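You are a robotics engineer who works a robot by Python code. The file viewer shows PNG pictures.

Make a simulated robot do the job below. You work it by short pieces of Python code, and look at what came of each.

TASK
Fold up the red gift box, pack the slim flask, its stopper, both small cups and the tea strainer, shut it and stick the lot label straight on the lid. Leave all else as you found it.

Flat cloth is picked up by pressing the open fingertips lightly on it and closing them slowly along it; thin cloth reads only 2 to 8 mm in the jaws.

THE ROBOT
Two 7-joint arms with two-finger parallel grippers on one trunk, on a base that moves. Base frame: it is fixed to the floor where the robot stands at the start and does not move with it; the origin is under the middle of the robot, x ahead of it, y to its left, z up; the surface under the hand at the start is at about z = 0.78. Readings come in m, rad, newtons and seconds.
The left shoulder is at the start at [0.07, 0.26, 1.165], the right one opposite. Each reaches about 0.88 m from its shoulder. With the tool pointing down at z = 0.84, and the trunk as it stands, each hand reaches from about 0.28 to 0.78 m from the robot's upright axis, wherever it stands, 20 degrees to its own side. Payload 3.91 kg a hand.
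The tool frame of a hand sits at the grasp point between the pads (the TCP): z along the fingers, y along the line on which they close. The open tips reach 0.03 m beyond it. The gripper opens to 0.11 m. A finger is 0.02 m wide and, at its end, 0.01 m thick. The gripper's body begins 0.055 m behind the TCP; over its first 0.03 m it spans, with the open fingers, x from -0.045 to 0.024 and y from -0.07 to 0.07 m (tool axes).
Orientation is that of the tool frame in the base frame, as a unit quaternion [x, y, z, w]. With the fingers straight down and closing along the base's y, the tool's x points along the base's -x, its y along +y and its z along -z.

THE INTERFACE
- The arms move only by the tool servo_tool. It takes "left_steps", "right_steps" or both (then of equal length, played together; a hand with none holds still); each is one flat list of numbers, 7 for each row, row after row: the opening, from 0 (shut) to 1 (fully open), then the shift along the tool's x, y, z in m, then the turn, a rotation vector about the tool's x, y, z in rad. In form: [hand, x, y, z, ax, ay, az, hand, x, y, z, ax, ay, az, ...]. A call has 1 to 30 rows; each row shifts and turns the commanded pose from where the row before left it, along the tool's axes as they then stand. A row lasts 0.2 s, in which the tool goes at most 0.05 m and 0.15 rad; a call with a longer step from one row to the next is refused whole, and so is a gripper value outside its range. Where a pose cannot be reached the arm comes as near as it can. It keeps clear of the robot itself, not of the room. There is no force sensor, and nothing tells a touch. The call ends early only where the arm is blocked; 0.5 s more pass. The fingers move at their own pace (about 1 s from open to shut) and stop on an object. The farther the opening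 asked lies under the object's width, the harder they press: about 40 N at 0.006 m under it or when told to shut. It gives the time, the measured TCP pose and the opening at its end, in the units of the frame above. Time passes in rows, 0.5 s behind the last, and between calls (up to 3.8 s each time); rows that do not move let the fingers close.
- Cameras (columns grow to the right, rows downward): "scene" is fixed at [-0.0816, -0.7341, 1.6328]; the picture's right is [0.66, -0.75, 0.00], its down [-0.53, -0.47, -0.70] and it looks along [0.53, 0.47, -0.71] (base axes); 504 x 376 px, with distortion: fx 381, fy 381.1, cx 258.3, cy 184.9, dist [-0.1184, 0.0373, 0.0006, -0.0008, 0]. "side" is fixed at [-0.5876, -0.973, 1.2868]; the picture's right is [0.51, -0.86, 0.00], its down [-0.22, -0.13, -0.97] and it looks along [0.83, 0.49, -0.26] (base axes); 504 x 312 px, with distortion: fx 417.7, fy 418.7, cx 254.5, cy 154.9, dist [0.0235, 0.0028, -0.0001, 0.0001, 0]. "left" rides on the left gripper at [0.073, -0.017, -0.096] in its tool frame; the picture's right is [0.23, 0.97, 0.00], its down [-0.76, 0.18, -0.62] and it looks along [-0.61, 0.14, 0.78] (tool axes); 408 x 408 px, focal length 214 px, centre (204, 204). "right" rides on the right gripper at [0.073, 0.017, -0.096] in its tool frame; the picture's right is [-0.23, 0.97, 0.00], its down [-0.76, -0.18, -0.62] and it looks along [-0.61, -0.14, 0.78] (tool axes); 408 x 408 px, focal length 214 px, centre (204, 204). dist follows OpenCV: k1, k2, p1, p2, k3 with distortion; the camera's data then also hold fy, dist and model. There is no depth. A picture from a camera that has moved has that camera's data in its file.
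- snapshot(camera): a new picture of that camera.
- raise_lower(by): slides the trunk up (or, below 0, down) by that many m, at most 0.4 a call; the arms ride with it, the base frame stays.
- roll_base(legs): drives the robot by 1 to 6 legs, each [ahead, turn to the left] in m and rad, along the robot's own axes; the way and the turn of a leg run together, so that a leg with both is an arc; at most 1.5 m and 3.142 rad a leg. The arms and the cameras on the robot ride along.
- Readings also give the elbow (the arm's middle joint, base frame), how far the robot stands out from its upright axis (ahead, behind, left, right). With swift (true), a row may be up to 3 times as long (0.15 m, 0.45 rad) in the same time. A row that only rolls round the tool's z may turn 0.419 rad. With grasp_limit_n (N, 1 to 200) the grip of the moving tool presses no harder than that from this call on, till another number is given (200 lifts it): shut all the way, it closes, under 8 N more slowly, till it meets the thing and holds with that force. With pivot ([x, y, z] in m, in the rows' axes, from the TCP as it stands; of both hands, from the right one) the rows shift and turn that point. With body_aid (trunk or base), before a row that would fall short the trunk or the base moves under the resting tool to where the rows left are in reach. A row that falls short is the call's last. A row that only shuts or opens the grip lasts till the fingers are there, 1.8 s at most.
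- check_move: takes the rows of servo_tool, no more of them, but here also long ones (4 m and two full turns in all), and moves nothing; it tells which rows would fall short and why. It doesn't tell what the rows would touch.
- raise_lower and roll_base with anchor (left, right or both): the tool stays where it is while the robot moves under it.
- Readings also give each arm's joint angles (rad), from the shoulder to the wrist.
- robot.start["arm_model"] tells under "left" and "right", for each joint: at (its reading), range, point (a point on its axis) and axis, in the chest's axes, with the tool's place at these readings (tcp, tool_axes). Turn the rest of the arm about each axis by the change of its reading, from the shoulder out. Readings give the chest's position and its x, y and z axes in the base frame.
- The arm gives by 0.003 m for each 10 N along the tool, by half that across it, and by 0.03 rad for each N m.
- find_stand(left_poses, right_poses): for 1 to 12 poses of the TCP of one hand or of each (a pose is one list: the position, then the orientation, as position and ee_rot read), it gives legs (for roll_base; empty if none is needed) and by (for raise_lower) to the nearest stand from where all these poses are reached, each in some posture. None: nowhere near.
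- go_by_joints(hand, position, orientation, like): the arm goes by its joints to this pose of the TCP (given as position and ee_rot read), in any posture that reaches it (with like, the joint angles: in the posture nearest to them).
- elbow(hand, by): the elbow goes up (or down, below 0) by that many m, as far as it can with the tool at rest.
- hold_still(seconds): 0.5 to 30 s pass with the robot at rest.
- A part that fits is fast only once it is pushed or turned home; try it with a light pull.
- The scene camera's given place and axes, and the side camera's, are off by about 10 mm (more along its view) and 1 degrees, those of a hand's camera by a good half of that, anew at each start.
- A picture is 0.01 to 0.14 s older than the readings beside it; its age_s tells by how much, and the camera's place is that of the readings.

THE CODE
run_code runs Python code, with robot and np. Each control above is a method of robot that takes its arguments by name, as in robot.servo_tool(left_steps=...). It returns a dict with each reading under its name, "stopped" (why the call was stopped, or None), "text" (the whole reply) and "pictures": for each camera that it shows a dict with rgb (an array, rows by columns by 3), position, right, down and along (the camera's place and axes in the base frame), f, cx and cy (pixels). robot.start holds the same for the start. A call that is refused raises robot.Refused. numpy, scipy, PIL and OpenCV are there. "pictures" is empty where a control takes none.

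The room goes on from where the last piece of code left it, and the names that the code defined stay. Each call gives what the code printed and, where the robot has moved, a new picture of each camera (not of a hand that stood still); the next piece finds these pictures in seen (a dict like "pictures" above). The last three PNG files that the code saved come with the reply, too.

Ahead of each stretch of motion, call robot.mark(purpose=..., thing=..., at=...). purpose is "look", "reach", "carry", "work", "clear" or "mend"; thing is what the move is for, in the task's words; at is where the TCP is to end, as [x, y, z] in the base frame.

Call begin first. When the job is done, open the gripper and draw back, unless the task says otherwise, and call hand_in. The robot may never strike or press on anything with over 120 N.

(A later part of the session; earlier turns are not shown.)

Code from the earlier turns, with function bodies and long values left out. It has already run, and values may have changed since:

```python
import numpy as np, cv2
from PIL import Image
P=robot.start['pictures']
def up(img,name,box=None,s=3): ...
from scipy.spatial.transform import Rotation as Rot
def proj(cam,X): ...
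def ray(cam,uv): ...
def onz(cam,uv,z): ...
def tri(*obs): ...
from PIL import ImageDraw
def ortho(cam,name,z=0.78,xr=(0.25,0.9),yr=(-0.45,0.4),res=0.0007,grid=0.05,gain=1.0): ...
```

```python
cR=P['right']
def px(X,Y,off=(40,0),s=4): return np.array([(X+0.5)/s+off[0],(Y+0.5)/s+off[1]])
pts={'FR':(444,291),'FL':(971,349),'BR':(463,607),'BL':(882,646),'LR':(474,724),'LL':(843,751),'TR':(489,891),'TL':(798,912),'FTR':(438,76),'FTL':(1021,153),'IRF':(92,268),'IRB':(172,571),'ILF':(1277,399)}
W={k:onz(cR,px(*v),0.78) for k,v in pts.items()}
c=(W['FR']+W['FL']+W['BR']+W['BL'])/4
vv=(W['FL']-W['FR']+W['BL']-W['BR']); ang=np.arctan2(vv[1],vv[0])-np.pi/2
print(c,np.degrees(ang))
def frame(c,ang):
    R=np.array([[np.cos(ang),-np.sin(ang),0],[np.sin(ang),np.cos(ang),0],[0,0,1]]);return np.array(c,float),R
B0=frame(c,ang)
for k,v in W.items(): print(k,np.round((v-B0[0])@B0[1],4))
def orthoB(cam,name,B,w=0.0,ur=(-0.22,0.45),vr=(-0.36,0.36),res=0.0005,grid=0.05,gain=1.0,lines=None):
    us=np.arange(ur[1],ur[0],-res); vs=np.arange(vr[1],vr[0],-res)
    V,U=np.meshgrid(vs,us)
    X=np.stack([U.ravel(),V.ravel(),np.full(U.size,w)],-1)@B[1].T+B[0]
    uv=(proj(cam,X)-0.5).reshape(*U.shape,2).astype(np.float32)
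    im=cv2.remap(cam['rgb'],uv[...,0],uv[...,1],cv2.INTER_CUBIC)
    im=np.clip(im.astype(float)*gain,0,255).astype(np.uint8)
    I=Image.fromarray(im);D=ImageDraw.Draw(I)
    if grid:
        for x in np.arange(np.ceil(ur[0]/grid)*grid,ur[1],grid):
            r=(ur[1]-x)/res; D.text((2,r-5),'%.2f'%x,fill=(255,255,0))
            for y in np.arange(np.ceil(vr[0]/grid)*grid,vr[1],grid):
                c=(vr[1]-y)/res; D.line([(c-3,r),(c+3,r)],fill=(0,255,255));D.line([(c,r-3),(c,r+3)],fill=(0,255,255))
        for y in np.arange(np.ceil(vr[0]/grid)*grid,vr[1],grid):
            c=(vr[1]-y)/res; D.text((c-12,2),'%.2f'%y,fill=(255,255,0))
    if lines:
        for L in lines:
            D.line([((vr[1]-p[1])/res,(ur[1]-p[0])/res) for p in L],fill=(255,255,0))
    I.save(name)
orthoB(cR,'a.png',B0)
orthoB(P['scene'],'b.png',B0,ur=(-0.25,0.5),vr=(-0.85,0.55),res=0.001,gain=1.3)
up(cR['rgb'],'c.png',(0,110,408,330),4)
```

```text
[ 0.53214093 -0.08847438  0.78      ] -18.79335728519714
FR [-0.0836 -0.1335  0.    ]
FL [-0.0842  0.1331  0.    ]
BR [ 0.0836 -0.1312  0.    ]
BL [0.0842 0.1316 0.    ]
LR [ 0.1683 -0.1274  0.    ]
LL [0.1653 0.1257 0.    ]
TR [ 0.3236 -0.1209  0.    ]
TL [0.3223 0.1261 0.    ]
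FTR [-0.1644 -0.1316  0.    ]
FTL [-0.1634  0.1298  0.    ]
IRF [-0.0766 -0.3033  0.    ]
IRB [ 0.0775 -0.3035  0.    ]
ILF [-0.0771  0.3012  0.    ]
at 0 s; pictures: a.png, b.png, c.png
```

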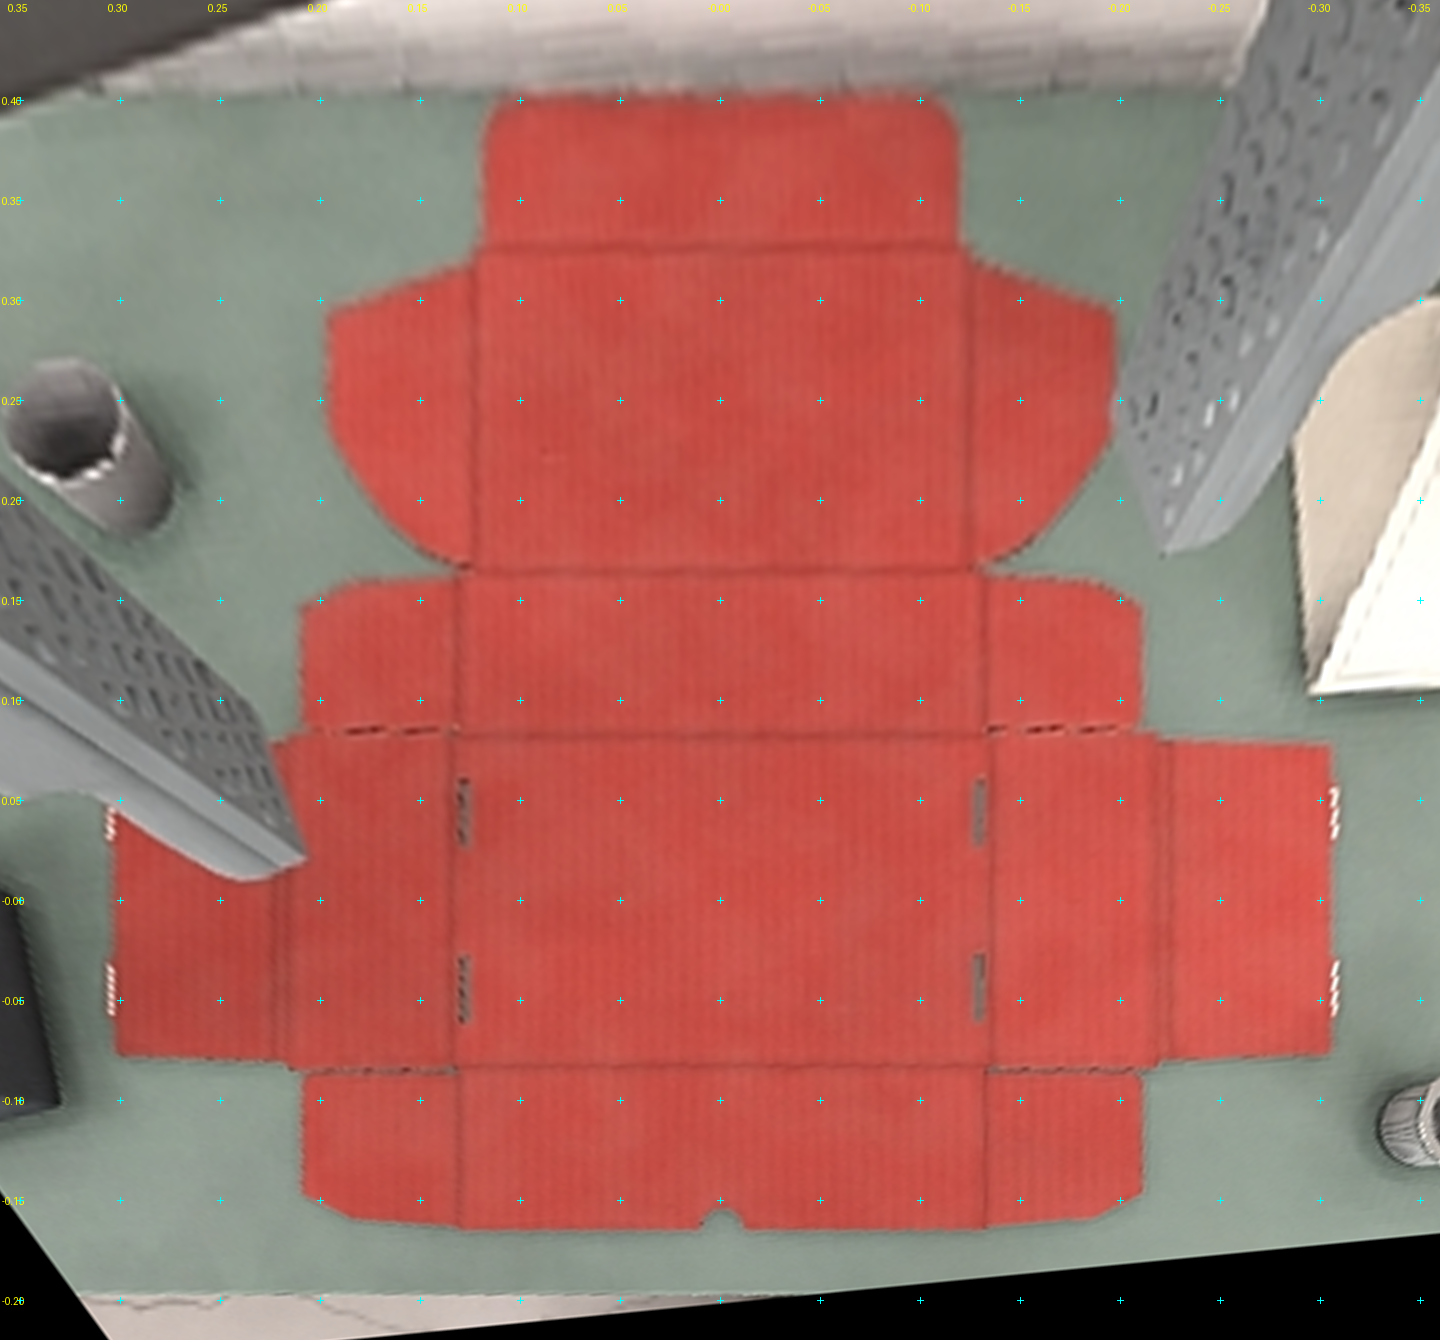

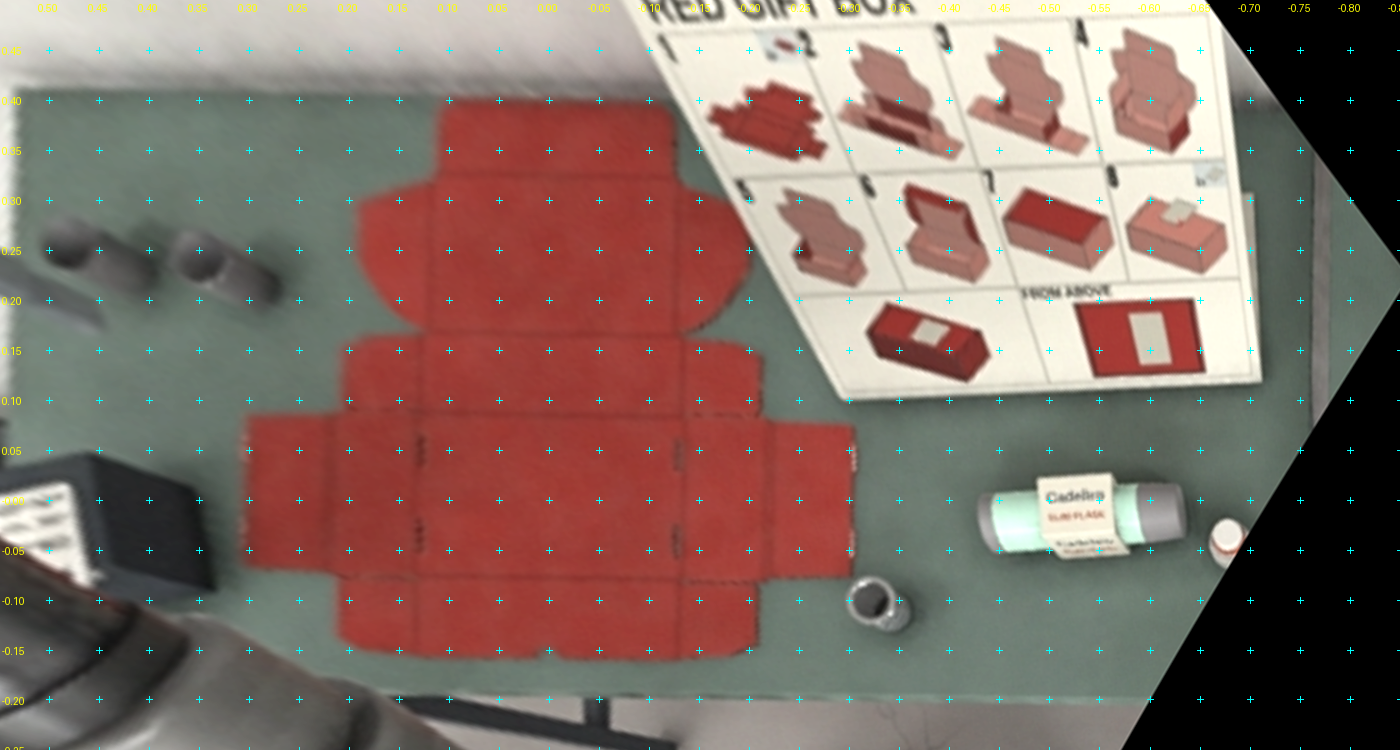

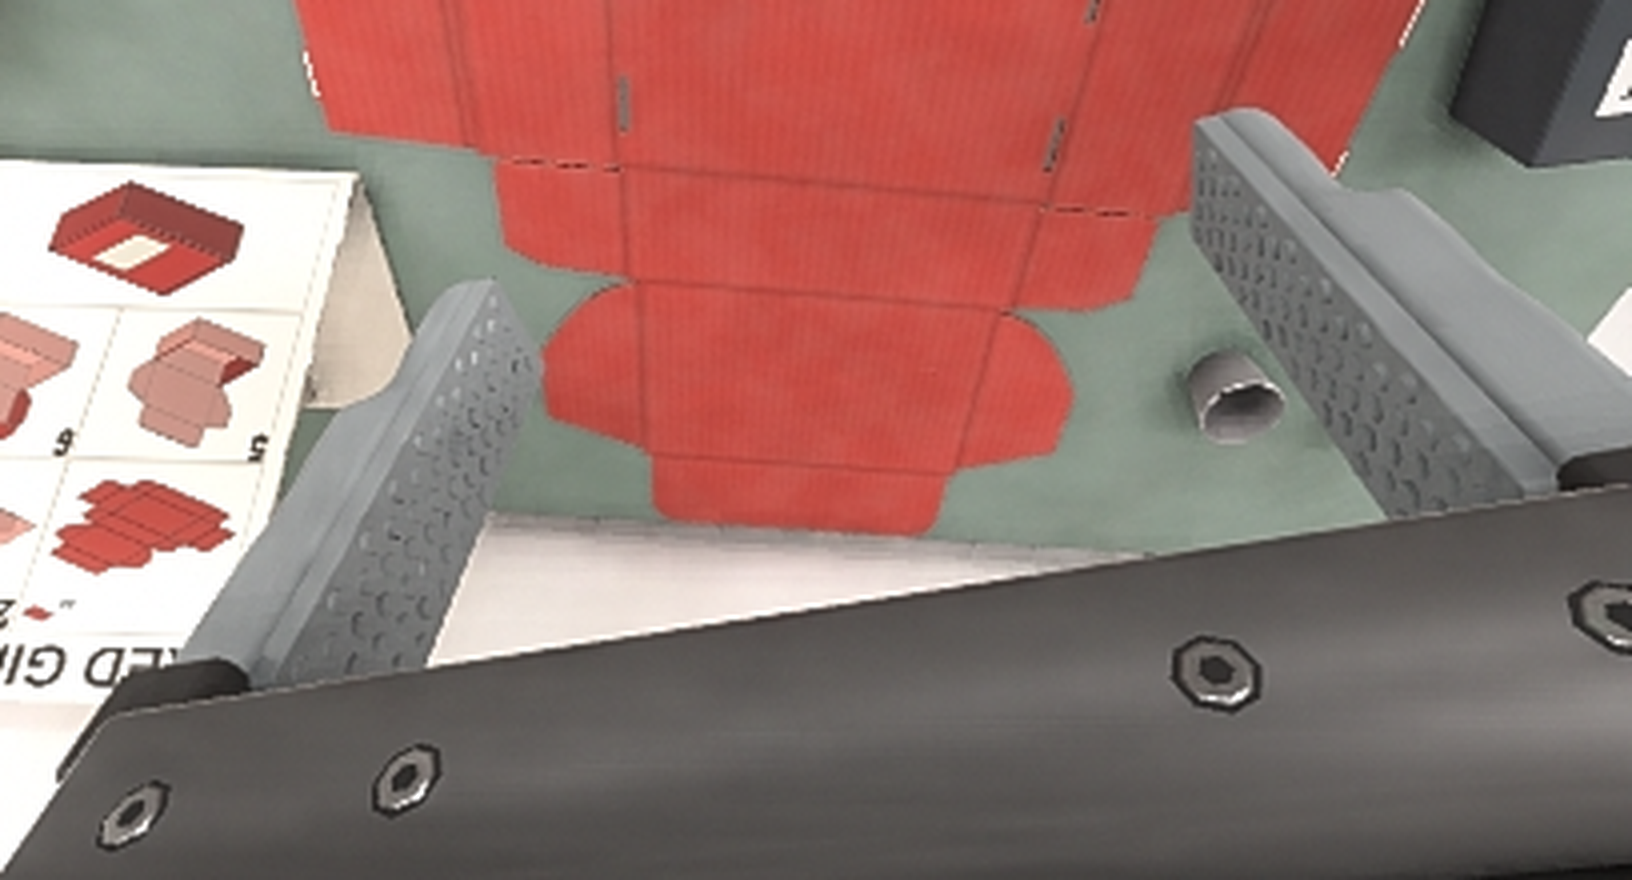

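```python
import pickle
from scipy.optimize import least_squares
AM=robot.start['arm_model']
def rv(v): return Rot.from_rotvec(np.asarray(v,float)).as_matrix()
def fk(h,q,full=False):
    m=AM[h];R=np.eye(3);t=np.zeros(3);pts=[];axs=[]
    for i in range(7):
        p=np.array(m['point'][i]);a=np.array(m['axis'][i]);a=a/np.linalg.norm(a)
        pts.append(R@p+t);axs.append(R@a)
        Ri=rv(a*(q[i]-m['at'][i]))
        t=R@(p-Ri@p)+t;R=R@Ri
    P_=R@np.array(m['tcp'])+t;Rt=R@np.array(m['tool_axes']).T
    return (P_,Rt,np.array(pts),np.array(axs)) if full else (P_,Rt)
def ik(h,p,R,q0,iters=150,wmid=0.02):
    rg=np.array(AM[h]['range']);q=np.array(q0,float);mid=rg.mean(1);hr=(rg[:,1]-rg[:,0])/2
    for it in range(iters):
        P_,Rt,pts,axs=fk(h,q,True)
        e=np.r_[p-P_,0.3*Rot.from_matrix(R@Rt.T).as_rotvec()]
        J=np.vstack([np.cross(axs,P_-pts).T,0.3*axs.T])
        Ji=J.T@np.linalg.inv(J@J.T+1e-4*np.eye(6))
        g=-wmid*((q-mid)/hr)**5*5
        dq=Ji@e+(np.eye(7)-Ji@J)@g*(it<iters-15)
        dq*=min(1,0.25/max(1e-9,abs(dq).max()))
        q=np.clip(q+dq,rg[:,0]+0.01,rg[:,1]-0.01)
    P_,Rt=fk(h,q)
    return q,np.linalg.norm(p-P_),np.linalg.norm(Rot.from_matrix(R@Rt.T).as_rotvec())
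def ori(z,x):
    z=np.array(z,float);z/=np.linalg.norm(z);x=np.array(x,float);x-=z*(x@z);x/=np.linalg.norm(x)
    return np.stack([x,np.cross(z,x),z],1)
U_,V_,W_=np.eye(3);D=np.radians
def test(h,pB,RB,stand,zc=1.165,seed=None):
    p=np.array(pB)-np.array([stand[0],stand[1],zc-0.78])
    best=None
    for q7 in (-2,0,2):
        q0=np.array(seed if seed is not None else [1.6,0.8,-1.5,1.6,-0.8,0.8,q7])
        r=ik(h,p,RB,q0)
        if best is None or r[1]+r[2]<best[1]+best[2]-1e-4: best=r
    pts=fk(h,best[0],True)[2]
    print(h,pB,'q',np.round(best[0],2),'err %.3f %.3f'%best[1:],'elbow',np.round(pts[3],2))
for h in('left','right'):
    print(h,np.round(fk(h,np.zeros(7),True)[2],3),np.round(fk(h,np.zeros(7))[0],3),np.round(fk(h,np.zeros(7))[1],2))
st=(-0.42,-0.045)
test('left',[0.29,0.15,0.03],ori(-W_,V_),st)
test('left',[0.05,0.16,0.22],ori([0,-0.35,-1],V_),st)
test('left',[-0.135,0.08,0.03],ori(-W_,V_),st)
test('left',[0,0.28,0.03],ori(-W_,-U_),st)
test('left',[0,0.28,0.03],ori(-W_,U_),st)
test('left',[0,0.05,0.03],ori(-W_,-U_),st)
test('right',[-0.06,-0.05,0.03],ori(-W_,-U_),st)
test('right',[-0.06,-0.05,0.03],ori(-W_,U_),st)
test('right',[-0.135,-0.08,0.03],ori(-W_,-V_),st)
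test('right',[0,-0.28,0.03],ori(-W_,-U_),st)
test('right',[0,-0.53,0.03],ori(-W_,-V_),st)
```

```text
left [[ 0.07   0.188  0.   ]
 [ 0.07   0.26   0.   ]
 [ 0.07   0.26  -0.113]
 [ 0.101  0.26  -0.378]
 [ 0.07   0.26  -0.61 ]
 [ 0.07   0.26  -0.688]
 [ 0.07   0.26  -0.743]] [ 0.07   0.26  -0.878] [[-1. -0.  0.]
 [-0.  1.  0.]
 [-0.  0. -1.]]
right [[ 0.07  -0.188  0.   ]
 [ 0.07  -0.26   0.   ]
 [ 0.07  -0.26  -0.113]
 [ 0.101 -0.26  -0.378]
 [ 0.07  -0.26  -0.61 ]
 [ 0.07  -0.26  -0.688]
 [ 0.07  -0.26  -0.743]] [ 0.07  -0.26  -0.878] [[-1.  0.  0.]
 [ 0.  1.  0.]
 [-0.  0. -1.]]
left [0.29, 0.15, 0.03] q [ 1.51 -0.1  -2.56  0.4  -0.85  0.93  0.9 ] err 0.038 0.120 elbow [ 0.44  0.2  -0.05]
left [0.05, 0.16, 0.22] q [ 1.94  0.76 -1.8   2.07 -1.13  0.33  1.39] err 0.000 0.000 elbow [0.35 0.5  0.1 ]
left [-0.135, 0.08, 0.03] q [ 1.63  0.08 -2.13  2.46 -1.15 -0.38  2.28] err 0.000 0.000 elbow [0.45 0.26 0.01]
left [0, 0.28, 0.03] q [ 1.57  0.87 -1.93  2.1  -1.25 -0.18  2.77] err 0.000 0.000 elbow [ 0.34  0.53 -0.01]
left [0, 0.28, 0.03] q [ 1.59  0.86 -1.97  2.1  -1.23 -0.18 -0.37] err 0.000 0.000 elbow [ 0.34  0.53 -0.01]
left [0, 0.05, 0.03] q [ 1.69  0.17 -2.1   1.99 -1.06 -0.09 -2.94] err 0.000 0.000 elbow [0.45 0.3  0.03]
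right [-0.06, -0.05, 0.03] q [ 1.66 -0.1  -2.04  1.99 -1.1  -0.1  -2.67] err 0.000 0.000 elbow [ 0.44 -0.19  0.02]
right [-0.06, -0.05, 0.03] q [ 1.63 -0.08 -1.99  1.98 -1.16 -0.11  0.46] err 0.000 0.000 elbow [ 0.44 -0.2   0.01]
right [-0.135, -0.08, 0.03] q [ 1.62 -0.13 -2.03  2.26 -1.17 -0.25  2.34] err 0.000 0.000 elbow [ 0.44 -0.18  0.  ]
right [0, -0.28, 0.03] q [ 1.55  0.62 -1.9   2.11 -1.28 -0.19  2.99] err 0.000 0.048 elbow [ 0.39 -0.46 -0.02]
right [0, -0.53, 0.03] q [ 1.52  1.21 -1.84  1.85 -1.27 -0.1   0.63] err 0.000 0.000 elbow [ 0.23 -0.6  -0.02]
at 0 s; pictures: none, as the robot has not moved
```

```python
def ik(h,p,R,q0,wq=1e-3):
    rg=np.array(AM[h]['range']);q0=np.clip(np.array(q0,float),rg[:,0]+0.021,rg[:,1]-0.021)
    def f(q):
        P_,Rt=fk(h,q)
        return np.r_[p-P_,0.3*Rot.from_matrix(R@Rt.T).as_rotvec(),wq*(q-q0)]
    def jac(q):
        P_,Rt,pts,axs=fk(h,q,True)
        return np.vstack([-np.cross(axs,P_-pts).T,-0.3*axs.T,wq*np.eye(7)])
    s=least_squares(f,q0,jac,bounds=(rg[:,0]+0.02,rg[:,1]-0.02),max_nfev=60)
    P_,Rt=fk(h,s.x)
    return s.x,np.linalg.norm(p-P_),np.linalg.norm(Rot.from_matrix(R@Rt.T).as_rotvec())
for st in [(-0.42,-0.045),(-0.39,-0.045)]:
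    for zc in (1.165,1.25):
        print(st,zc)
        test('left',[0.29,0.15,0.03],ori(-W_,V_),st,zc)
        test('left',[0.235,0.42,0.03],ori(-W_,-U_),st,zc)
        test('left',[-0.135,0.08,0.03],ori(-W_,V_),st,zc)
def poseW(pB,RB,B=None):
    B=B or B0
    return list(B[0]+B[1]@np.array(pB))+list(Rot.from_matrix(B[1]@RB).as_quat())
r=robot.find_stand(left_poses=[poseW([0.29,0.15,0.03],ori(-W_,V_)),poseW([-0.135,0.08,0.03],ori(-W_,V_)),poseW([0.235,0.42,0.03],ori(-W_,-U_))],right_poses=[poseW([-0.06,-0.05,0.03],ori(-W_,-U_)),poseW([0,-0.68,0.03],ori(-W_,-V_))])
print(r['text'])
```

```text
(-0.42, -0.045) 1.165
left [0.29, 0.15, 0.03] q [ 1.51 -0.09 -2.55  0.4  -0.97  0.82  0.79] err 0.005 0.014 elbow [ 0.44  0.21 -0.05]
left [0.235, 0.42, 0.03] q [ 1.49  0.4  -2.18  0.41 -1.21  0.54  1.7 ] err 0.000 0.000 elbow [ 0.43  0.38 -0.04]
left [-0.135, 0.08, 0.03] q [ 1.55  0.12 -2.03  2.46 -1.28 -0.36  2.29] err 0.000 0.000 elbow [ 0.45  0.28 -0.02]
(-0.42, -0.045) 1.25
left [0.29, 0.15, 0.03] q [ 1.36 -0.09 -2.55  0.33 -0.84  0.74  0.84] err 0.017 0.044 elbow [ 0.43  0.21 -0.1 ]
left [0.235, 0.42, 0.03] q [ 1.34  0.33 -2.55  0.34 -0.79  0.81  2.05] err 0.000 0.000 elbow [ 0.42  0.37 -0.11]
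left [-0.135, 0.08, 0.03] q [ 1.29  0.19 -2.05  2.24 -1.32 -0.54  2.05] err 0.000 0.000 elbow [ 0.43  0.3  -0.12]
(-0.39, -0.045) 1.165
left [0.29, 0.15, 0.03] q [ 1.55  0.04 -2.2   0.62 -1.15  0.49  0.7 ] err 0.000 0.000 elbow [ 0.45  0.25 -0.03]
left [0.235, 0.42, 0.03] q [ 1.46  0.61 -1.75  0.74 -1.34  0.12  1.72] err 0.000 0.000 elbow [ 0.39  0.45 -0.04]
left [-0.135, 0.08, 0.03] q [ 1.89 -0.27 -2.55  2.49 -0.56 -0.5   2.32] err 0.004 0.007 elbow [0.42 0.14 0.09]
(-0.39, -0.045) 1.25
left [0.29, 0.15, 0.03] q [ 1.39 -0.06 -2.55  0.45 -0.83  0.71  0.89] err 0.000 0.000 elbow [ 0.44  0.22 -0.09]
left [0.235, 0.42, 0.03] q [ 1.3   0.46 -1.81  0.4  -1.2   0.23  1.58] err 0.000 0.000 elbow [ 0.41  0.4  -0.1 ]
left [-0.135, 0.08, 0.03] q [ 1.28  0.12 -2.11  2.31 -1.34 -0.6   2.21] err 0.000 0.000 elbow [ 0.43  0.28 -0.12]
legs: [[0.225, 0.0], [0.0, -0.524]]
by: 0.1
at 0 s; pictures: scene, side
```

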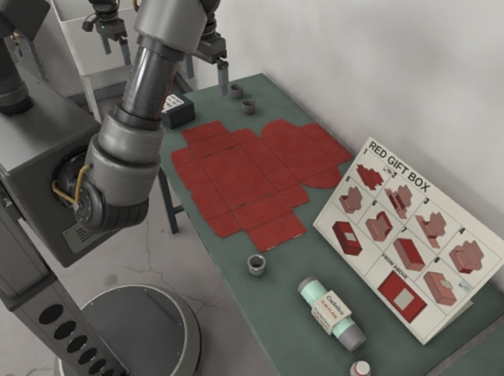

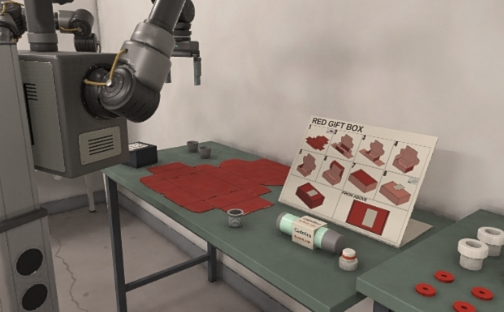

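```python
ST={'last':robot.start}
LOG=[]   # every picture with the readings beside it
def meas(h,r=None):
    r=r or ST['last']
    return np.array(r[h+'_position']),Rot.from_quat(r[h+'_ee_rot']).as_matrix()
def keep(r):
    if 'left_position' in r: ST['last']={**ST['last'],**r}
    return r
def shot(*cams,tag=''):
    out={}
    for c in cams:
        r=robot.snapshot(camera=c);cam=dict(r['pictures'][c]);cam['name']=c;cam['tag']=tag
        LOG.append(cam);out[c]=cam
    return out
for c in P:
    cam=dict(P[c]);cam['name']=c;cam['tag']='start';LOG.append(cam)
robot.mark(purpose='reach',thing='red gift box',at=[0.50,-0.14,0.85])
r=keep(robot.roll_base(legs=[[0.133,-0.328]]))
print(r['text'])
S=shot('left','right',tag='rolled')
r2=robot.snapshot(camera='left');print(r2['text'],r2.keys())
```

```text
time_s: 2.2
left_position: [0.7137, 0.1953, 1.0757]
left_ee_rot: [0.167, 0.986, 0.0, 0.0]
left_width: 0.1098
left_joint angles: [2.349, 0.845, -2.171, 1.847, -1.461, 0.475, 2.445]
left_elbow: [0.5637, 0.3853, 1.3435]
right_position: [0.5248, -0.2519, 1.1768]
right_ee_rot: [0.168, 0.986, -0.001, 0.0]
right_width: 0.1101
right_joint angles: [2.63, 0.129, -2.204, 1.833, -0.838, 0.901, -3.011]
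right_elbow: [0.297, -0.3805, 1.4852]
trunk travel left (down, up): [-0.675, 0.265]
robot x, y, heading: [0.1284, -0.019, -0.341]
stands out: [0.533, 0.284, 0.609, 0.355]
chest position: [0.1293, -0.0212, 1.1647]
chest axes: [[0.9441, -0.3296, 0.0008], [0.3296, 0.9441, -0.0005], [-0.0006, 0.0008, 1.0]]
taken dict_keys(['stopped', 'text', 'taken', 'pictures'])
at 2 s; pictures: scene, right, left, side
```

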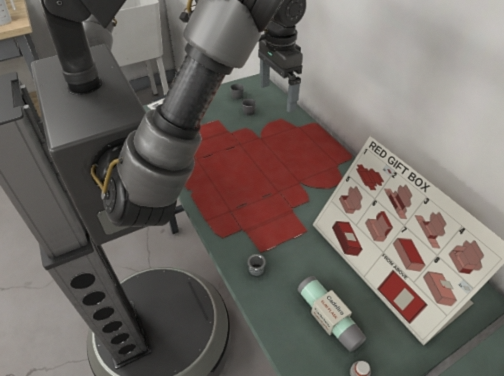

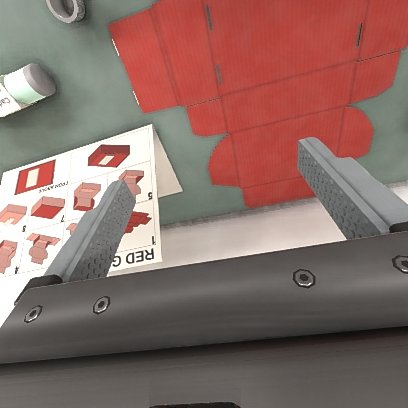

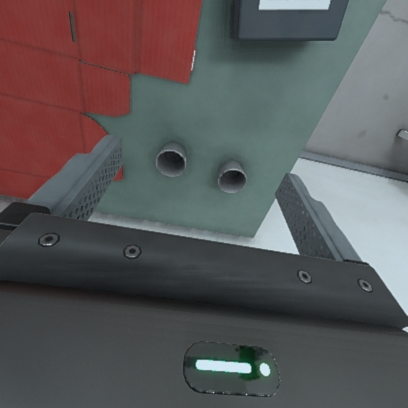

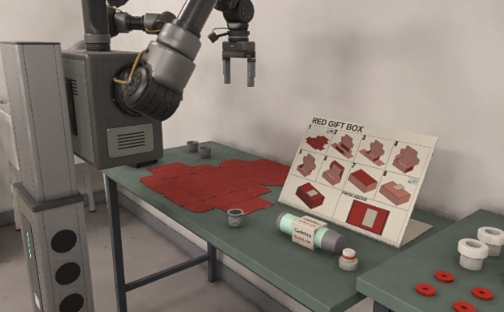

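```python
from scipy.ndimage import map_coordinates, gaussian_filter
CAL={c:np.zeros(6) for c in('left','right','scene','side')}
def cc(cam,cal=None):
    d=(cal or CAL)[cam['name']]
    R=np.stack([cam['right'],cam['down'],cam['along']],1)
    u,s,vt=np.linalg.svd(R);R=u@vt
    o=dict(cam);o['position']=cam['position']+R@d[:3];R=R@rv(d[3:])
    o['right'],o['down'],o['along']=R.T
    return o
G=dict(a=0.083,b=0.134,bf=0.131,Hf=0.081,Hb=0.082,ear=0.079,L=0.160,bl=0.124,T=0.077,bt=0.119,du=0.073,Hs=0.083,sp=0.007,Hi=0.080,ai0=0.080,ai1=0.077,df=0.030,d0=0.003,t=0.0015)
def flat_segs(g):
    a,b,bf,Hf,Hb,ear,L,bl,T,bt,du,Hs,sp,Hi=[g[k] for k in 'a b bf Hf Hb ear L bl T bt du Hs sp Hi'.split()]
    E=[];C=[]
    ul=a+Hb;ut=ul+L;vi=b+Hs+sp;vo=vi+Hi
    for s in(1,-1):
        E+=[((-a-Hf,s*0.02),(-a-Hf,s*0.125),(-1,0)),
            ((-a-0.010,s*(bf+ear)),(-a-0.058,s*(bf+ear)),(0,s)),
            ((a+0.010,s*(bf+ear)),(a+0.058,s*(bf+ear)),(0,s)),
            ((-0.072,s*vo),(-0.062,s*vo),(0,s)),((-0.024,s*vo),(0.024,s*vo),(0,s)),((0.062,s*vo),(0.072,s*vo),(0,s)),
            ((ut+0.008,s*bt),(ut+0.055,s*bt),(0,s)),
            ((ut+T,s*0.005),(ut+T,s*0.095),(1,0)),
            ((ul+0.082,s*(bl+du)),(ul+0.122,s*(bl+du)),(0,s))]
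        f=lambda k:(ut-g['d0']-(g['df']-g['d0'])*k,s*(bl+du*k))
        E+=[(f(0.12),f(0.9),(0.93,s*0.36))]
        for q in(1,-1):
            f=lambda k:(q*(g['ai0']+(g['ai1']-g['ai0'])*k),s*(vi+Hi*k))
            E+=[(f(0.08),f(0.92),(q,0))]
            C+=[((q*a,s*0.005),(q*a,s*0.12)),((q*(a+0.01),s*bf),(q*(a+0.07),s*bf))]
        C+=[((ul,s*0.005),(ul,s*0.115)),((ut,s*0.005),(ut,s*0.11)),((ul+0.015,s*bl),(ut-0.015,s*bl)),((-0.02,s*b),(0.02,s*b))]
    return E,C
def flat_pts(g):
    E,C=flat_segs(g);out=[]
    for kind,SS in((0,E),(1,C)):
        for i,sg in enumerate(SS):
            p0,p1=np.array(sg[0]),np.array(sg[1]);n=NS[kind][i]
            d=(p1-p0)/np.linalg.norm(p1-p0)
            for k in np.linspace(0,1,n):
                out.append(np.r_[p0+(p1-p0)*k,d,sg[2] if kind==0 else (0,0),kind])
    return np.array(out)
_E,_C=flat_segs(G);NS=[[max(2,int(np.linalg.norm(np.subtract(s[0],s[1]))/0.008)) for s in SS] for SS in(_E,_C)]
def redness(rgb):
    f=rgb.astype(float);return (f[...,0]-f[...,1])
def samp(im,uv): return map_coordinates(im,[uv[...,1]-0.5,uv[...,0]-0.5],order=1,mode='nearest')
def pts3(cam,B,g,fp):
    X=np.c_[fp[:,:2],np.full(len(fp),g['t'])]
    cB=(cam['position']-B[0])@B[1]
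    near=((cB[:2]-fp[:,:2])*fp[:,4:6]).sum(1)>0
    X[near&(fp[:,6]==0),2]=0.0005
    return X@B[1].T+B[0]
def measure(cam0,B,g,rng=4):
    cam=cc(cam0);fp=flat_pts(g);X=pts3(cam,B,g,fp)
    uv=proj(cam,X);t=proj(cam,X+0.001*np.c_[fp[:,2:4],np.zeros(len(fp))]@B[1].T)-uv;t/=np.linalg.norm(t,axis=1)[:,None]
    n=np.c_[-t[:,1],t[:,0]]
    o=proj(cam,X+0.001*np.c_[fp[:,4:6],np.zeros(len(fp))]@B[1].T)-uv
    n[(n*o).sum(1)<0]*=-1
    red=redness(cam['rgb']);Rr=cam['rgb'][...,0].astype(float);H_,W2=red.shape;res=[]
    ss=np.arange(-rng-2,rng+2.01,0.25)
    for i in range(len(fp)):
        if not(rng+3<uv[i,0]<W2-rng-3 and rng+3<uv[i,1]<H_-rng-3) or (X[i]-cam['position'])@cam['along']<0.03: continue
        g_=uv[i]+ss[:,None,None]*n[i]+np.array([-1.5,-.75,0,.75,1.5])[None,:,None]*t[i]
        pr=samp(red,g_).mean(1)
        if fp[i,6]==0:
            hi,lo=pr[:4].mean(),pr[-4:].mean()
            if hi<45 or lo>-8: continue
            m=(hi+lo)/2;k=np.where((pr[:-1]>=m)&(pr[1:]<m))[0]
            if len(k)!=1: continue
            k=k[0];s=ss[k]+0.25*(pr[k]-m)/(pr[k]-pr[k+1])
        else:
            if pr.min()<40 or rng>3: continue
            p2=samp(Rr,g_).mean(1);p2=gaussian_filter(p2,1.5);k=np.argmin(p2)
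            if k<6 or k>len(ss)-7: continue
            bg=min(p2[k-6],p2[k+6])
            if bg-p2[k]<4: continue
            w=np.clip(bg-p2[k-6:k+7],0,None);s=(w*ss[k-6:k+7]).sum()/w.sum()
        res.append((i,*(uv[i]+s*n[i]),*n[i]))
    return np.array(res)
BP=np.array([*B0[0],ang])
def calib(cams,rng,freeg=True,zprior=(0.78,0.01),show=True):
    global BP,B0,G,CAL
    obs=[(c,measure(c,frame(BP[:3],BP[3]),G,rng)) for c in cams];obs=[o for o in obs if len(o[1])>5]
    keys=[k for k in G if k!='t'] if freeg else [];names=list(CAL)
    def unpack(x):
        g=dict(G);g.update(zip(keys,x[28:28+len(keys)]))
        return x[:4],{n:x[4+6*i:10+6*i] for i,n in enumerate(names)},g,x[28+len(keys):].reshape(-1,6)
    def f(x,parts=False):
        bp,cal,g,jit=unpack(x);B=frame(bp[:3],bp[3]);fp=flat_pts(g);R=[]
        for (c,o),j in zip(obs,jit):
            cam=cc(c,{c['name']:cal[c['name']]+j});X=pts3(cam,B,g,fp)[o[:,0].astype(int)]
            R.append(((proj(cam,X)-o[:,1:3])*o[:,3:5]).sum(1)/0.5)
        if parts: return R
        for n in names:
            s=(0.005,0.009) if n in('left','right') else (0.012,0.017)
            R+=[cal[n][:3]/s[0],cal[n][3:]/s[1]]
        R+=[[(bp[2]-zprior[0])/zprior[1]],(jit/np.array([3e-4]*3+[1e-3]*3)).ravel(),[(g[k]-G[k])/0.005 for k in keys]]
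        return np.concatenate(R)
    x0=np.r_[BP,np.concatenate([CAL[n] for n in names]),[G[k] for k in keys],np.zeros(6*len(obs))]
    s=least_squares(f,x0,loss='soft_l1',x_scale=0.001,max_nfev=25)
    BP,CAL,G,_=unpack(s.x);B0=frame(BP[:3],BP[3])
    if show:
        sd=np.sqrt(np.diag(np.linalg.inv(s.jac.T@s.jac)))
        print('B',np.round(BP,4),np.round(np.degrees(BP[3]),2),'sd',np.round(sd[:4],4))
        print([(c['name'],len(r),round(float(np.median(abs(r))*.5),2)) for (c,o),r in zip(obs,f(s.x,True))])
        for n in names: print(n,np.round(CAL[n],4))
        print({k:round(float(v),4) for k,v in G.items()})
cams0=list(LOG)
calib(cams0,8,False,show=False);calib(cams0,4,False,show=False);calib(cams0,2,True,show=False);calib(cams0,2,True)
def flatlines(g):
    E,C=flat_segs(g);return [[s[0],s[1]] for s in E+C]
orthoB(cc(S['left']),'a.png',B0,ur=(-0.1,0.45),vr=(0,0.6),lines=flatlines(G),gain=1.3)
orthoB(cc(S['right']),'b.png',B0,ur=(-0.15,0.45),vr=(-0.6,0.2),res=0.0006,lines=flatlines(G))
```

```text
B [ 0.531  -0.0889  0.781  -0.3318] -19.01 sd [0.0033 0.003  0.0048 0.0049]
[('scene', 209, 0.06), ('right', 297, 0.07), ('left', 31, 0.08), ('side', 7, 0.68), ('left', 59, 0.09), ('right', 178, 0.1)]
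left [ 0.0021  0.0012 -0.0034 -0.0029 -0.0069 -0.0086]
right [-0.0013 -0.001   0.0051  0.0022 -0.0004  0.0063]
scene [-0.0036 -0.0049 -0.0001 -0.0042  0.     -0.0116]
side [ 0.0017  0.0018 -0.0001 -0.0008  0.0068  0.0017]
{'a': 0.0812, 'b': 0.1329, 'bf': 0.1298, 'Hf': 0.0806, 'Hb': 0.0806, 'ear': 0.0771, 'L': 0.1589, 'bl': 0.1215, 'T': 0.077, 'bt': 0.1171, 'du': 0.0719, 'Hs': 0.082, 'sp': 0.006, 'Hi': 0.0789, 'ai0': 0.0785, 'ai1': 0.0756, 'df': 0.0316, 'd0': 0.0055, 't': 0.0015}
at 2 s; pictures: a.png, b.png
```

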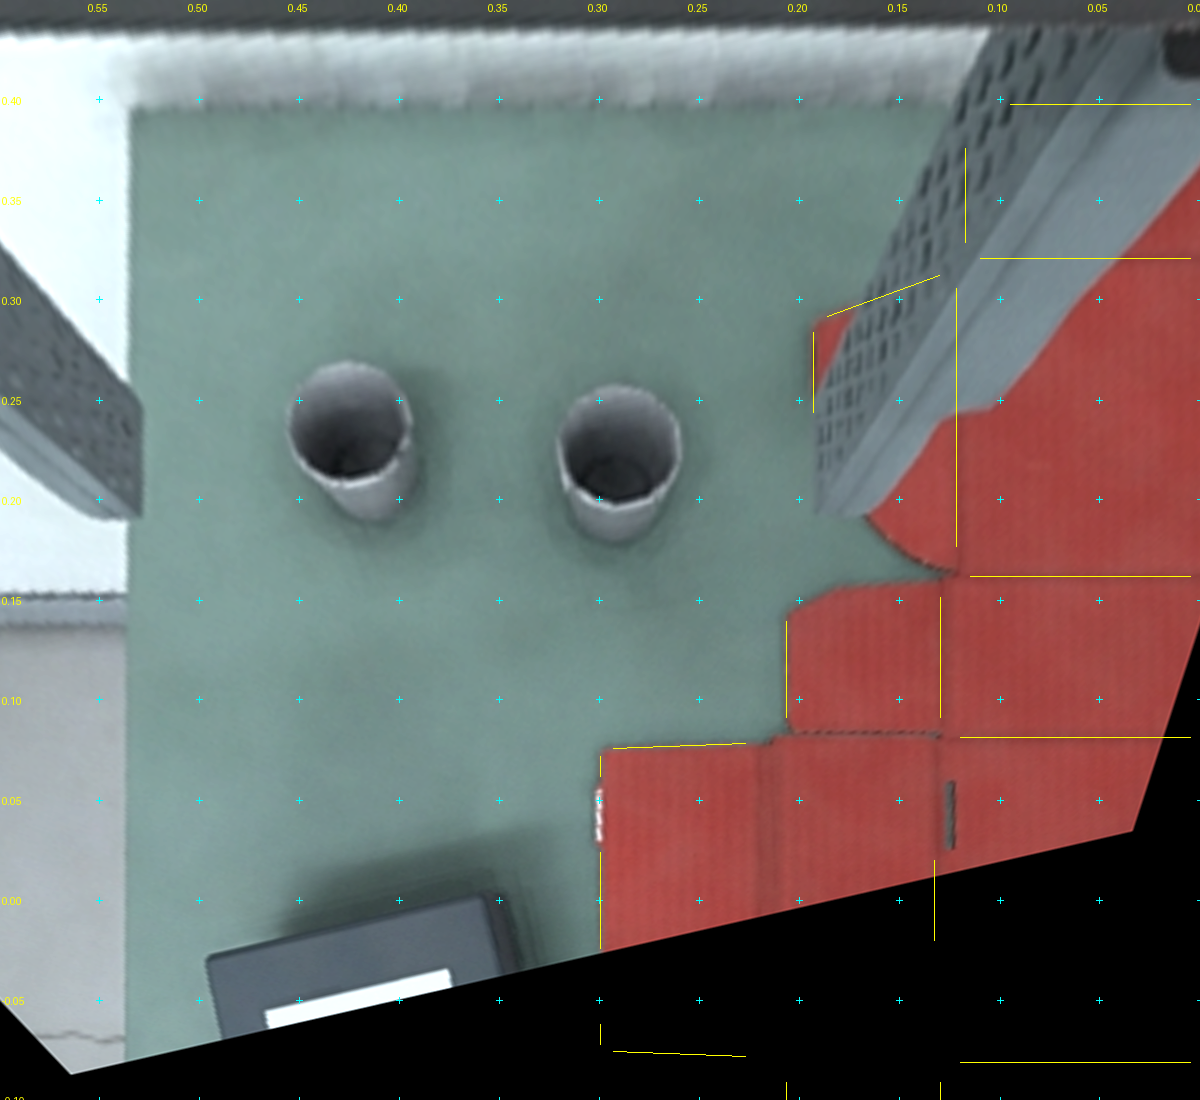

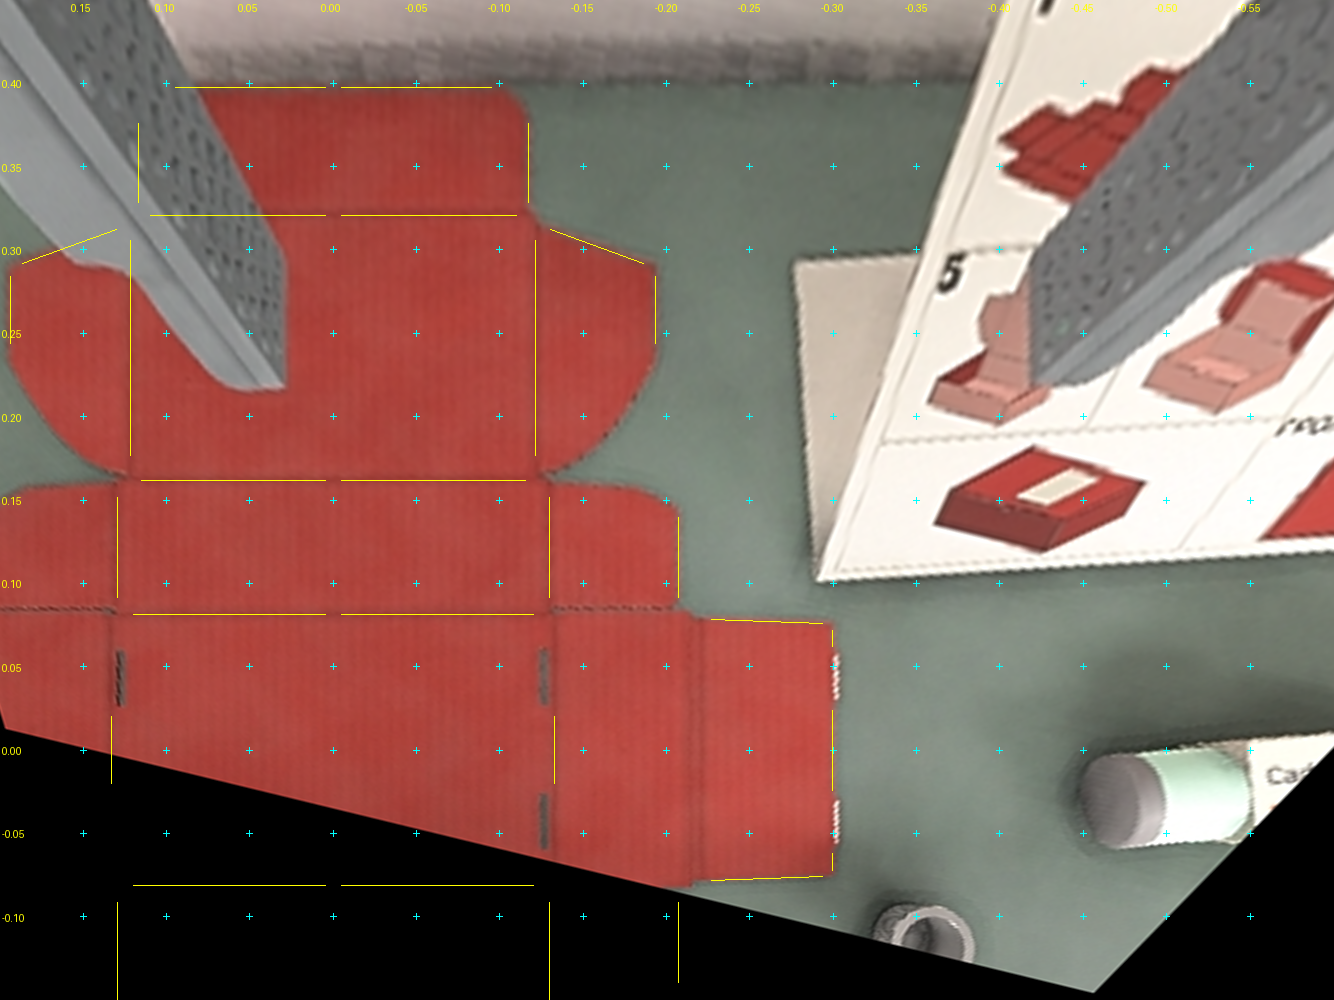

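```python
from scipy.spatial.transform import Slerp
CMD={}
def sync(h,op=None):
    p,R=meas(h);CMD[h]=[p,R,CMD[h][2] if (op is None and h in CMD) else (1.0 if op is None else op)]
sync('left');sync('right')
def BW(pB,RB=None,B=None):
    B=B or B0
    p=B[0]+B[1]@np.array(pB,float)
    return p if RB is None else (p,B[1]@RB)
def WB(p,R=None,B=None):
    B=B or B0
    q=(np.array(p)-B[0])@B[1]
    return q if R is None else (q,B[1].T@R)
def cur(h): 
    p,R=WB(CMD[h][0],CMD[h][1]);return (p,R,CMD[h][2])
def angle(Ra,Rb): return np.linalg.norm(Rot.from_matrix(Ra.T@Rb).as_rotvec())
def lerp(a,b,k):
    return (np.array(a[0])+(np.array(b[0])-np.array(a[0]))*k,a[1]@rv(k*Rot.from_matrix(a[1].T@b[1]).as_rotvec()),a[2]+(b[2]-a[2])*k)
def path(wps,v=0.04,w=0.13,n=None,ease=True,rnd=0.03):
    """poses (box frame) through waypoints, corners rounded, eased; the first waypoint is the start and is left out"""
    dense=[wps[0]];s=[0.0]
    for a,b in zip(wps[:-1],wps[1:]):
        c=max(np.linalg.norm(np.subtract(b[0],a[0]))/v,angle(a[1],b[1])/w,1e-3)
        m=max(2,int(c*20))
        for i in range(1,m+1): dense.append(lerp(a,b,i/m));s.append(s[-1]+c/m)
    s=np.array(s);T=s[-1]
    if rnd and len(wps)>2:
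        Pp=np.array([d[0] for d in dense]);k=int(rnd/v*20)
        Q=Pp.copy()
        for i in range(len(Pp)):
            kk=min(k,i,len(Pp)-1-i);Q[i]=Pp[i-kk:i+kk+1].mean(0)
        dense=[(q,d[1],d[2]) for q,d in zip(Q,dense)]
    N=n or int(np.ceil(T+(1.0 if ease and T>1.5 else 0)-1e-6));N=max(N,1)
    sp=np.ones(N)
    if ease and N>=3: sp[0]=sp[-1]=0.5
    ts=np.cumsum(sp)/sp.sum()*T;out=[]
    for t in ts:
        i=min(max(np.searchsorted(s,t-1e-9),1),len(s)-1);out.append(lerp(dense[i-1],dense[i],min(1,(t-s[i-1])/(s[i]-s[i-1]))))
    return out
def rows(h,poses):
    p,R,_=CMD[h];out=[]
    for pb,Rb,o in poses:
        p1,R1=BW(pb,Rb)
        out+=[float(np.clip(o,0,1)),*(R.T@(p1-p)),*Rot.from_matrix(R.T@R1).as_rotvec()];p,R=p1,R1
    return [float(x) for x in out],[p,R,poses[-1][2]]
def rep(hs=('left','right')):
    r=ST['last']
    for h in hs:
        p,R=WB(*meas(h));c=cur(h)
        print(h,'t %.1f'%r['time_s'],'at',np.round(p,4),'off mm',np.round((p-c[0])*1000,1),'rot off',np.round(Rot.from_matrix(R@c[1].T).as_rotvec(),3),'width',r[h+'_width'],'q',np.round(r[h+'_joint angles'],2))
def check(left=None,right=None):
    kw={}
    n=max(len(x) for x in(left,right) if x)
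    for h,x in(('left',left),('right',right)):
        if x:
            x=list(x)+[x[-1]]*(n-len(x))
            if n>30: x=[x[i] for i in np.linspace(0,n-1,30).round().astype(int)]
            kw[h+'_steps']=rows(h,x)[0]
    r=robot.check_move(**kw);print('CHECK:',r['text']);return r
def run(left=None,right=None,quiet=False,**kw0):
    n=max(len(x) for x in(left,right) if x)
    hs={h:list(x)+[x[-1]]*(n-len(x)) for h,x in(('left',left),('right',right)) if x}
    k=int(np.ceil(n/30));cuts=np.linspace(0,n,k+1).round().astype(int)
    for i0,i1 in zip(cuts[:-1],cuts[1:]):
        kw=dict(kw0);new={}
        for h,x in hs.items(): kw[h+'_steps'],new[h]=rows(h,x[i0:i1])
        r=keep(robot.servo_tool(**kw))
        for h in hs: CMD[h]=new[h]
        known=('time_s','left_','right_','trunk travel','robot x','stands out','chest ')
        extra=[l for l in r['text'].split('\n') if not l.startswith(known)]
        if extra: print('NOTE',extra)
        for c,pic in r['pictures'].items():
            cam=dict(pic);cam['name']=c;cam['tag']='auto';AUTO[c]=cam
        if r['stopped']:
            print('STOPPED',r['stopped']);rep(hs);raise RuntimeError('stopped')
    if not quiet: rep(hs)
    return r
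AUTO={}
def mark(purpose,thing,pB): robot.mark(purpose=purpose,thing=thing,at=[float(round(x,3)) for x in BW(pB)])
RL=ori(-W_,V_); RH=ori(-W_,-U_)
pl=path([cur('left'),([-0.125,0.11,0.16],RL,0.5)])
pr=path([cur('right'),([-0.015,-0.075,0.16],RH,0.8)],n=len(pl))
print(len(pl),cur('left')[0],cur('right')[0])
check(pl,pr)
check(pl+path([pl[-1],([-0.14,0.08,0.03],RL,0.5)]),pr+path([pr[-1],([-0.015,-0.07,0.03],RH,0.8)]))
```

```text
14 [0.080088   0.32823728 0.29474789] [ 0.04717922 -0.15610564  0.39584789]
CHECK: left hand would fall short: row 9, 10, 11, 12, 13 (row 9: joint 4 at its end (1 is at the shoulder); short by 0.013 m and 0.07 rad; the last pose is in reach with the trunk moved by 0.15 m; with body_aid the robot looks for a place from which the rows are in reach)
CHECK: left hand would fall short: row 9, 10, 11, 12, 13 (row 9: joint 4 at its end (1 is at the shoulder); short by 0.013 m and 0.07 rad; the last pose is in reach with the trunk moved by 0.05 m; with body_aid the robot looks for a place from which the rows are in reach)
at 2 s; pictures: scene, side
```

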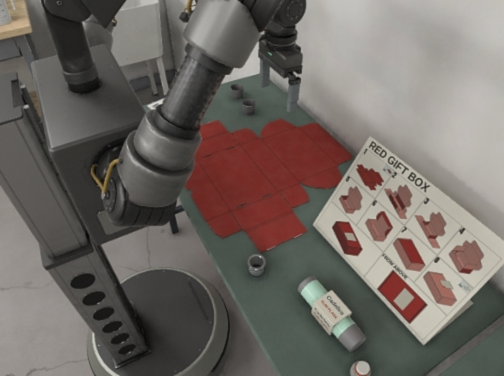

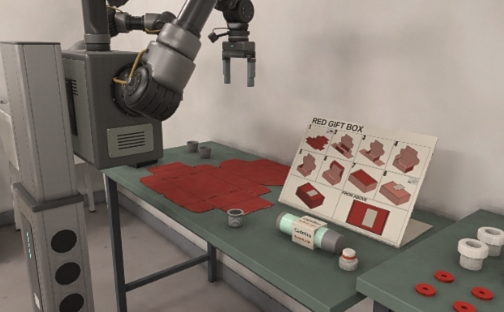

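```python
def chest(dz=0,r=None):
    r=r or ST['last'];return np.array(r['chest position'])+[0,0,dz],np.array(r['chest axes']).T
def ikB(h,pB,RB,dz=0,q0=None):
    c,Rc=chest(dz);p,R=BW(pB,RB)
    return ik(h,Rc.T@(p-c),Rc.T@R,q0 if q0 is not None else ST['last'][h+'_joint angles'])
c,Rc=chest()
for h in('left','right'):
    p,R=fk(h,ST['last'][h+'_joint angles']);print(c+Rc@p-meas(h)[0])
for dz in(0,0.04,0.06,0.08,0.1):
    print(dz)
    for pB in([-0.117,0.07,0.03],[-0.117,0.07,0.09],[-0.06,0.07,0.09],[0.261,0.15,0.03],[0.275,0.15,0.03]):
        q,e1,e2=ikB('left',pB,RL,dz,[1.6,0.4,-1.9,1.6,-1.1,0,1.5]);print('  ',pB,np.round(q,2),round(e1,4),round(e2,3))
```

```text
[-0.00078112 -0.00021066 -0.00074566]
[-0.00109858  0.00082131 -0.00115392]
0
   [-0.117, 0.07, 0.03] [ 1.58  0.14 -2.08  2.49 -1.24 -0.38  2.28] 0.0 0.0
   [-0.117, 0.07, 0.09] [ 2.13 -0.16 -2.55  2.49 -0.43 -0.25  2.17] 0.014 0.028
   [-0.06, 0.07, 0.09] [ 1.75  0.27 -1.94  2.41 -1.22 -0.12  2.09] 0.0 0.0
   [0.261, 0.15, 0.03] [ 1.63  0.16 -2.28  0.93 -1.01  0.45  0.88] 0.0 0.0
   [0.275, 0.15, 0.03] [ 1.63  0.1  -2.39  0.84 -0.94  0.56  0.9 ] 0.0 0.0
0.04
   [-0.117, 0.07, 0.03] [ 1.47  0.16 -2.11  2.39 -1.25 -0.47  2.18] 0.0 0.0
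   [-0.117, 0.07, 0.09] [ 1.97 -0.15 -2.55  2.49 -0.53 -0.41  2.2 ] 0.0013 0.002
   [-0.06, 0.07, 0.09] [ 1.64  0.27 -1.99  2.35 -1.23 -0.23  2.03] 0.0 0.0
   [0.261, 0.15, 0.03] [ 1.56  0.13 -2.34  0.86 -0.93  0.47  0.89] 0.0 0.0
   [0.275, 0.15, 0.03] [ 1.55  0.07 -2.44  0.75 -0.88  0.58  0.91] 0.0 0.0
0.06
   [-0.117, 0.07, 0.03] [ 1.41  0.18 -2.12  2.34 -1.25 -0.51  2.13] 0.0 0.0
   [-0.117, 0.07, 0.09] [ 1.58  0.14 -2.08  2.49 -1.24 -0.38  2.28] 0.0 0.0
   [-0.06, 0.07, 0.09] [ 1.59  0.27 -2.01  2.31 -1.23 -0.27  2.  ] 0.0 0.0
   [0.261, 0.15, 0.03] [ 1.52  0.11 -2.38  0.81 -0.89  0.48  0.9 ] 0.0 0.0
   [0.275, 0.15, 0.03] [ 1.51  0.05 -2.5   0.71 -0.81  0.61  0.95] 0.0 0.0
0.08
   [-0.117, 0.07, 0.03] [ 1.36  0.19 -2.13  2.28 -1.23 -0.55  2.06] 0.0 0.0
   [-0.117, 0.07, 0.09] [ 1.52  0.15 -2.09  2.44 -1.25 -0.43  2.24] 0.0 0.0
   [-0.06, 0.07, 0.09] [ 1.54  0.27 -2.03  2.27 -1.22 -0.32  1.96] 0.0 0.0
   [0.261, 0.15, 0.03] [ 1.48  0.08 -2.4   0.75 -0.86  0.5   0.9 ] 0.0 0.0
   [0.275, 0.15, 0.03] [ 1.46  0.03 -2.55  0.64 -0.77  0.64  0.96] 0.0 0.0
0.1
   [-0.117, 0.07, 0.03] [ 1.3   0.21 -2.14  2.23 -1.22 -0.58  1.99] 0.0 0.0
   [-0.117, 0.07, 0.09] [ 1.47  0.16 -2.11  2.39 -1.25 -0.47  2.18] 0.0 0.0
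   [-0.06, 0.07, 0.09] [ 1.49  0.27 -2.04  2.23 -1.22 -0.36  1.92] 0.0 0.0
   [0.261, 0.15, 0.03] [ 1.44  0.05 -2.48  0.7  -0.78  0.55  0.95] 0.0 0.0
   [0.275, 0.15, 0.03] [ 1.39 -0.01 -2.55  0.51 -0.79  0.67  0.9 ] 0.0 0.0
at 2 s; pictures: none, as the robot has not moved
```

```python
mark('reach','red gift box',[-0.08,0.10,0.13])
r=keep(robot.raise_lower(by=0.07));sync('left');sync('right');rep()
pr=path([cur('right'),([-0.015,-0.075,0.13],RH,0.8)])
pl=path([cur('left'),([-0.085,0.10,0.13],RL,0.8)])
n=max(len(pl),len(pr))
pr=path([cur('right'),([-0.015,-0.075,0.13],RH,0.8)],n=n)
pl=path([cur('left'),([-0.085,0.10,0.13],RL,0.8)],n=n)
r=check(pl,pr)
if 'short' not in r['text']:
    run(pl,pr);S=shot('left','right',tag='flat');cams0+=list(S.values())
    calib(cams0,3,True,show=False);calib(cams0,2,True)
```

```text
left t 3.6 at [0.0819 0.3289 0.363 ] off mm [0. 0. 0.] rot off [0. 0. 0.] width 0.1098 q [ 2.35  0.84 -2.17  1.85 -1.46  0.47  2.44]
right t 3.6 at [ 0.0484 -0.1559  0.4639] off mm [0. 0. 0.] rot off [0. 0. 0.] width 0.1101 q [ 2.63  0.13 -2.2   1.83 -0.84  0.9  -3.01]
CHECK: every row is in reach
NOTE ["left joints allow a turn about the tool's z of: [5.061, -0.873]", "right joints allow a turn about the tool's z of: [5.76, -0.349]"]
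left t 7.5 at [-0.0855  0.1     0.1299] off mm [-0.5  0.  -0.1] rot off [ 0.003 -0.002  0.001] width 0.0882 q [ 1.74  0.26 -2.13  2.49 -1.12 -0.29  2.11]
right t 7.5 at [-0.0149 -0.0747  0.1312] off mm [0.1 0.3 1.2] rot off [-0.     0.     0.002] width 0.0882 q [ 1.91 -0.17 -2.23  1.99 -0.79  0.05 -2.66]
B [ 0.5335 -0.0895  0.7795 -0.3353] -19.21 sd [0.0009 0.0008 0.0039 0.0028]
[('scene', 204, 0.06), ('right', 297, 0.08), ('left', 31, 0.06), ('side', 19, 0.51), ('left', 59, 0.11), ('right', 178, 0.1), ('left', 67, 0.12), ('right', 104, 0.09)]
left [-0.0004  0.003  -0.0024 -0.0072 -0.0052 -0.0019]
right [-0.0011 -0.0006  0.0075  0.002  -0.0029  0.0094]
scene [-0.0046 -0.0046  0.0014 -0.0041  0.0025 -0.0092]
side [ 0.0187 -0.0002 -0.0046 -0.0031  0.0025 -0.036 ]
{'a': 0.0812, 'b': 0.1329, 'bf': 0.1298, 'Hf': 0.0806, 'Hb': 0.0808, 'ear': 0.0772, 'L': 0.159, 'bl': 0.1216, 'T': 0.077, 'bt': 0.1171, 'du': 0.072, 'Hs': 0.082, 'sp': 0.006, 'Hi': 0.0789, 'ai0': 0.0786, 'ai1': 0.0756, 'df': 0.0314, 'd0': 0.0056, 't': 0.0015}
at 8 s; pictures: scene, right, left, side
```

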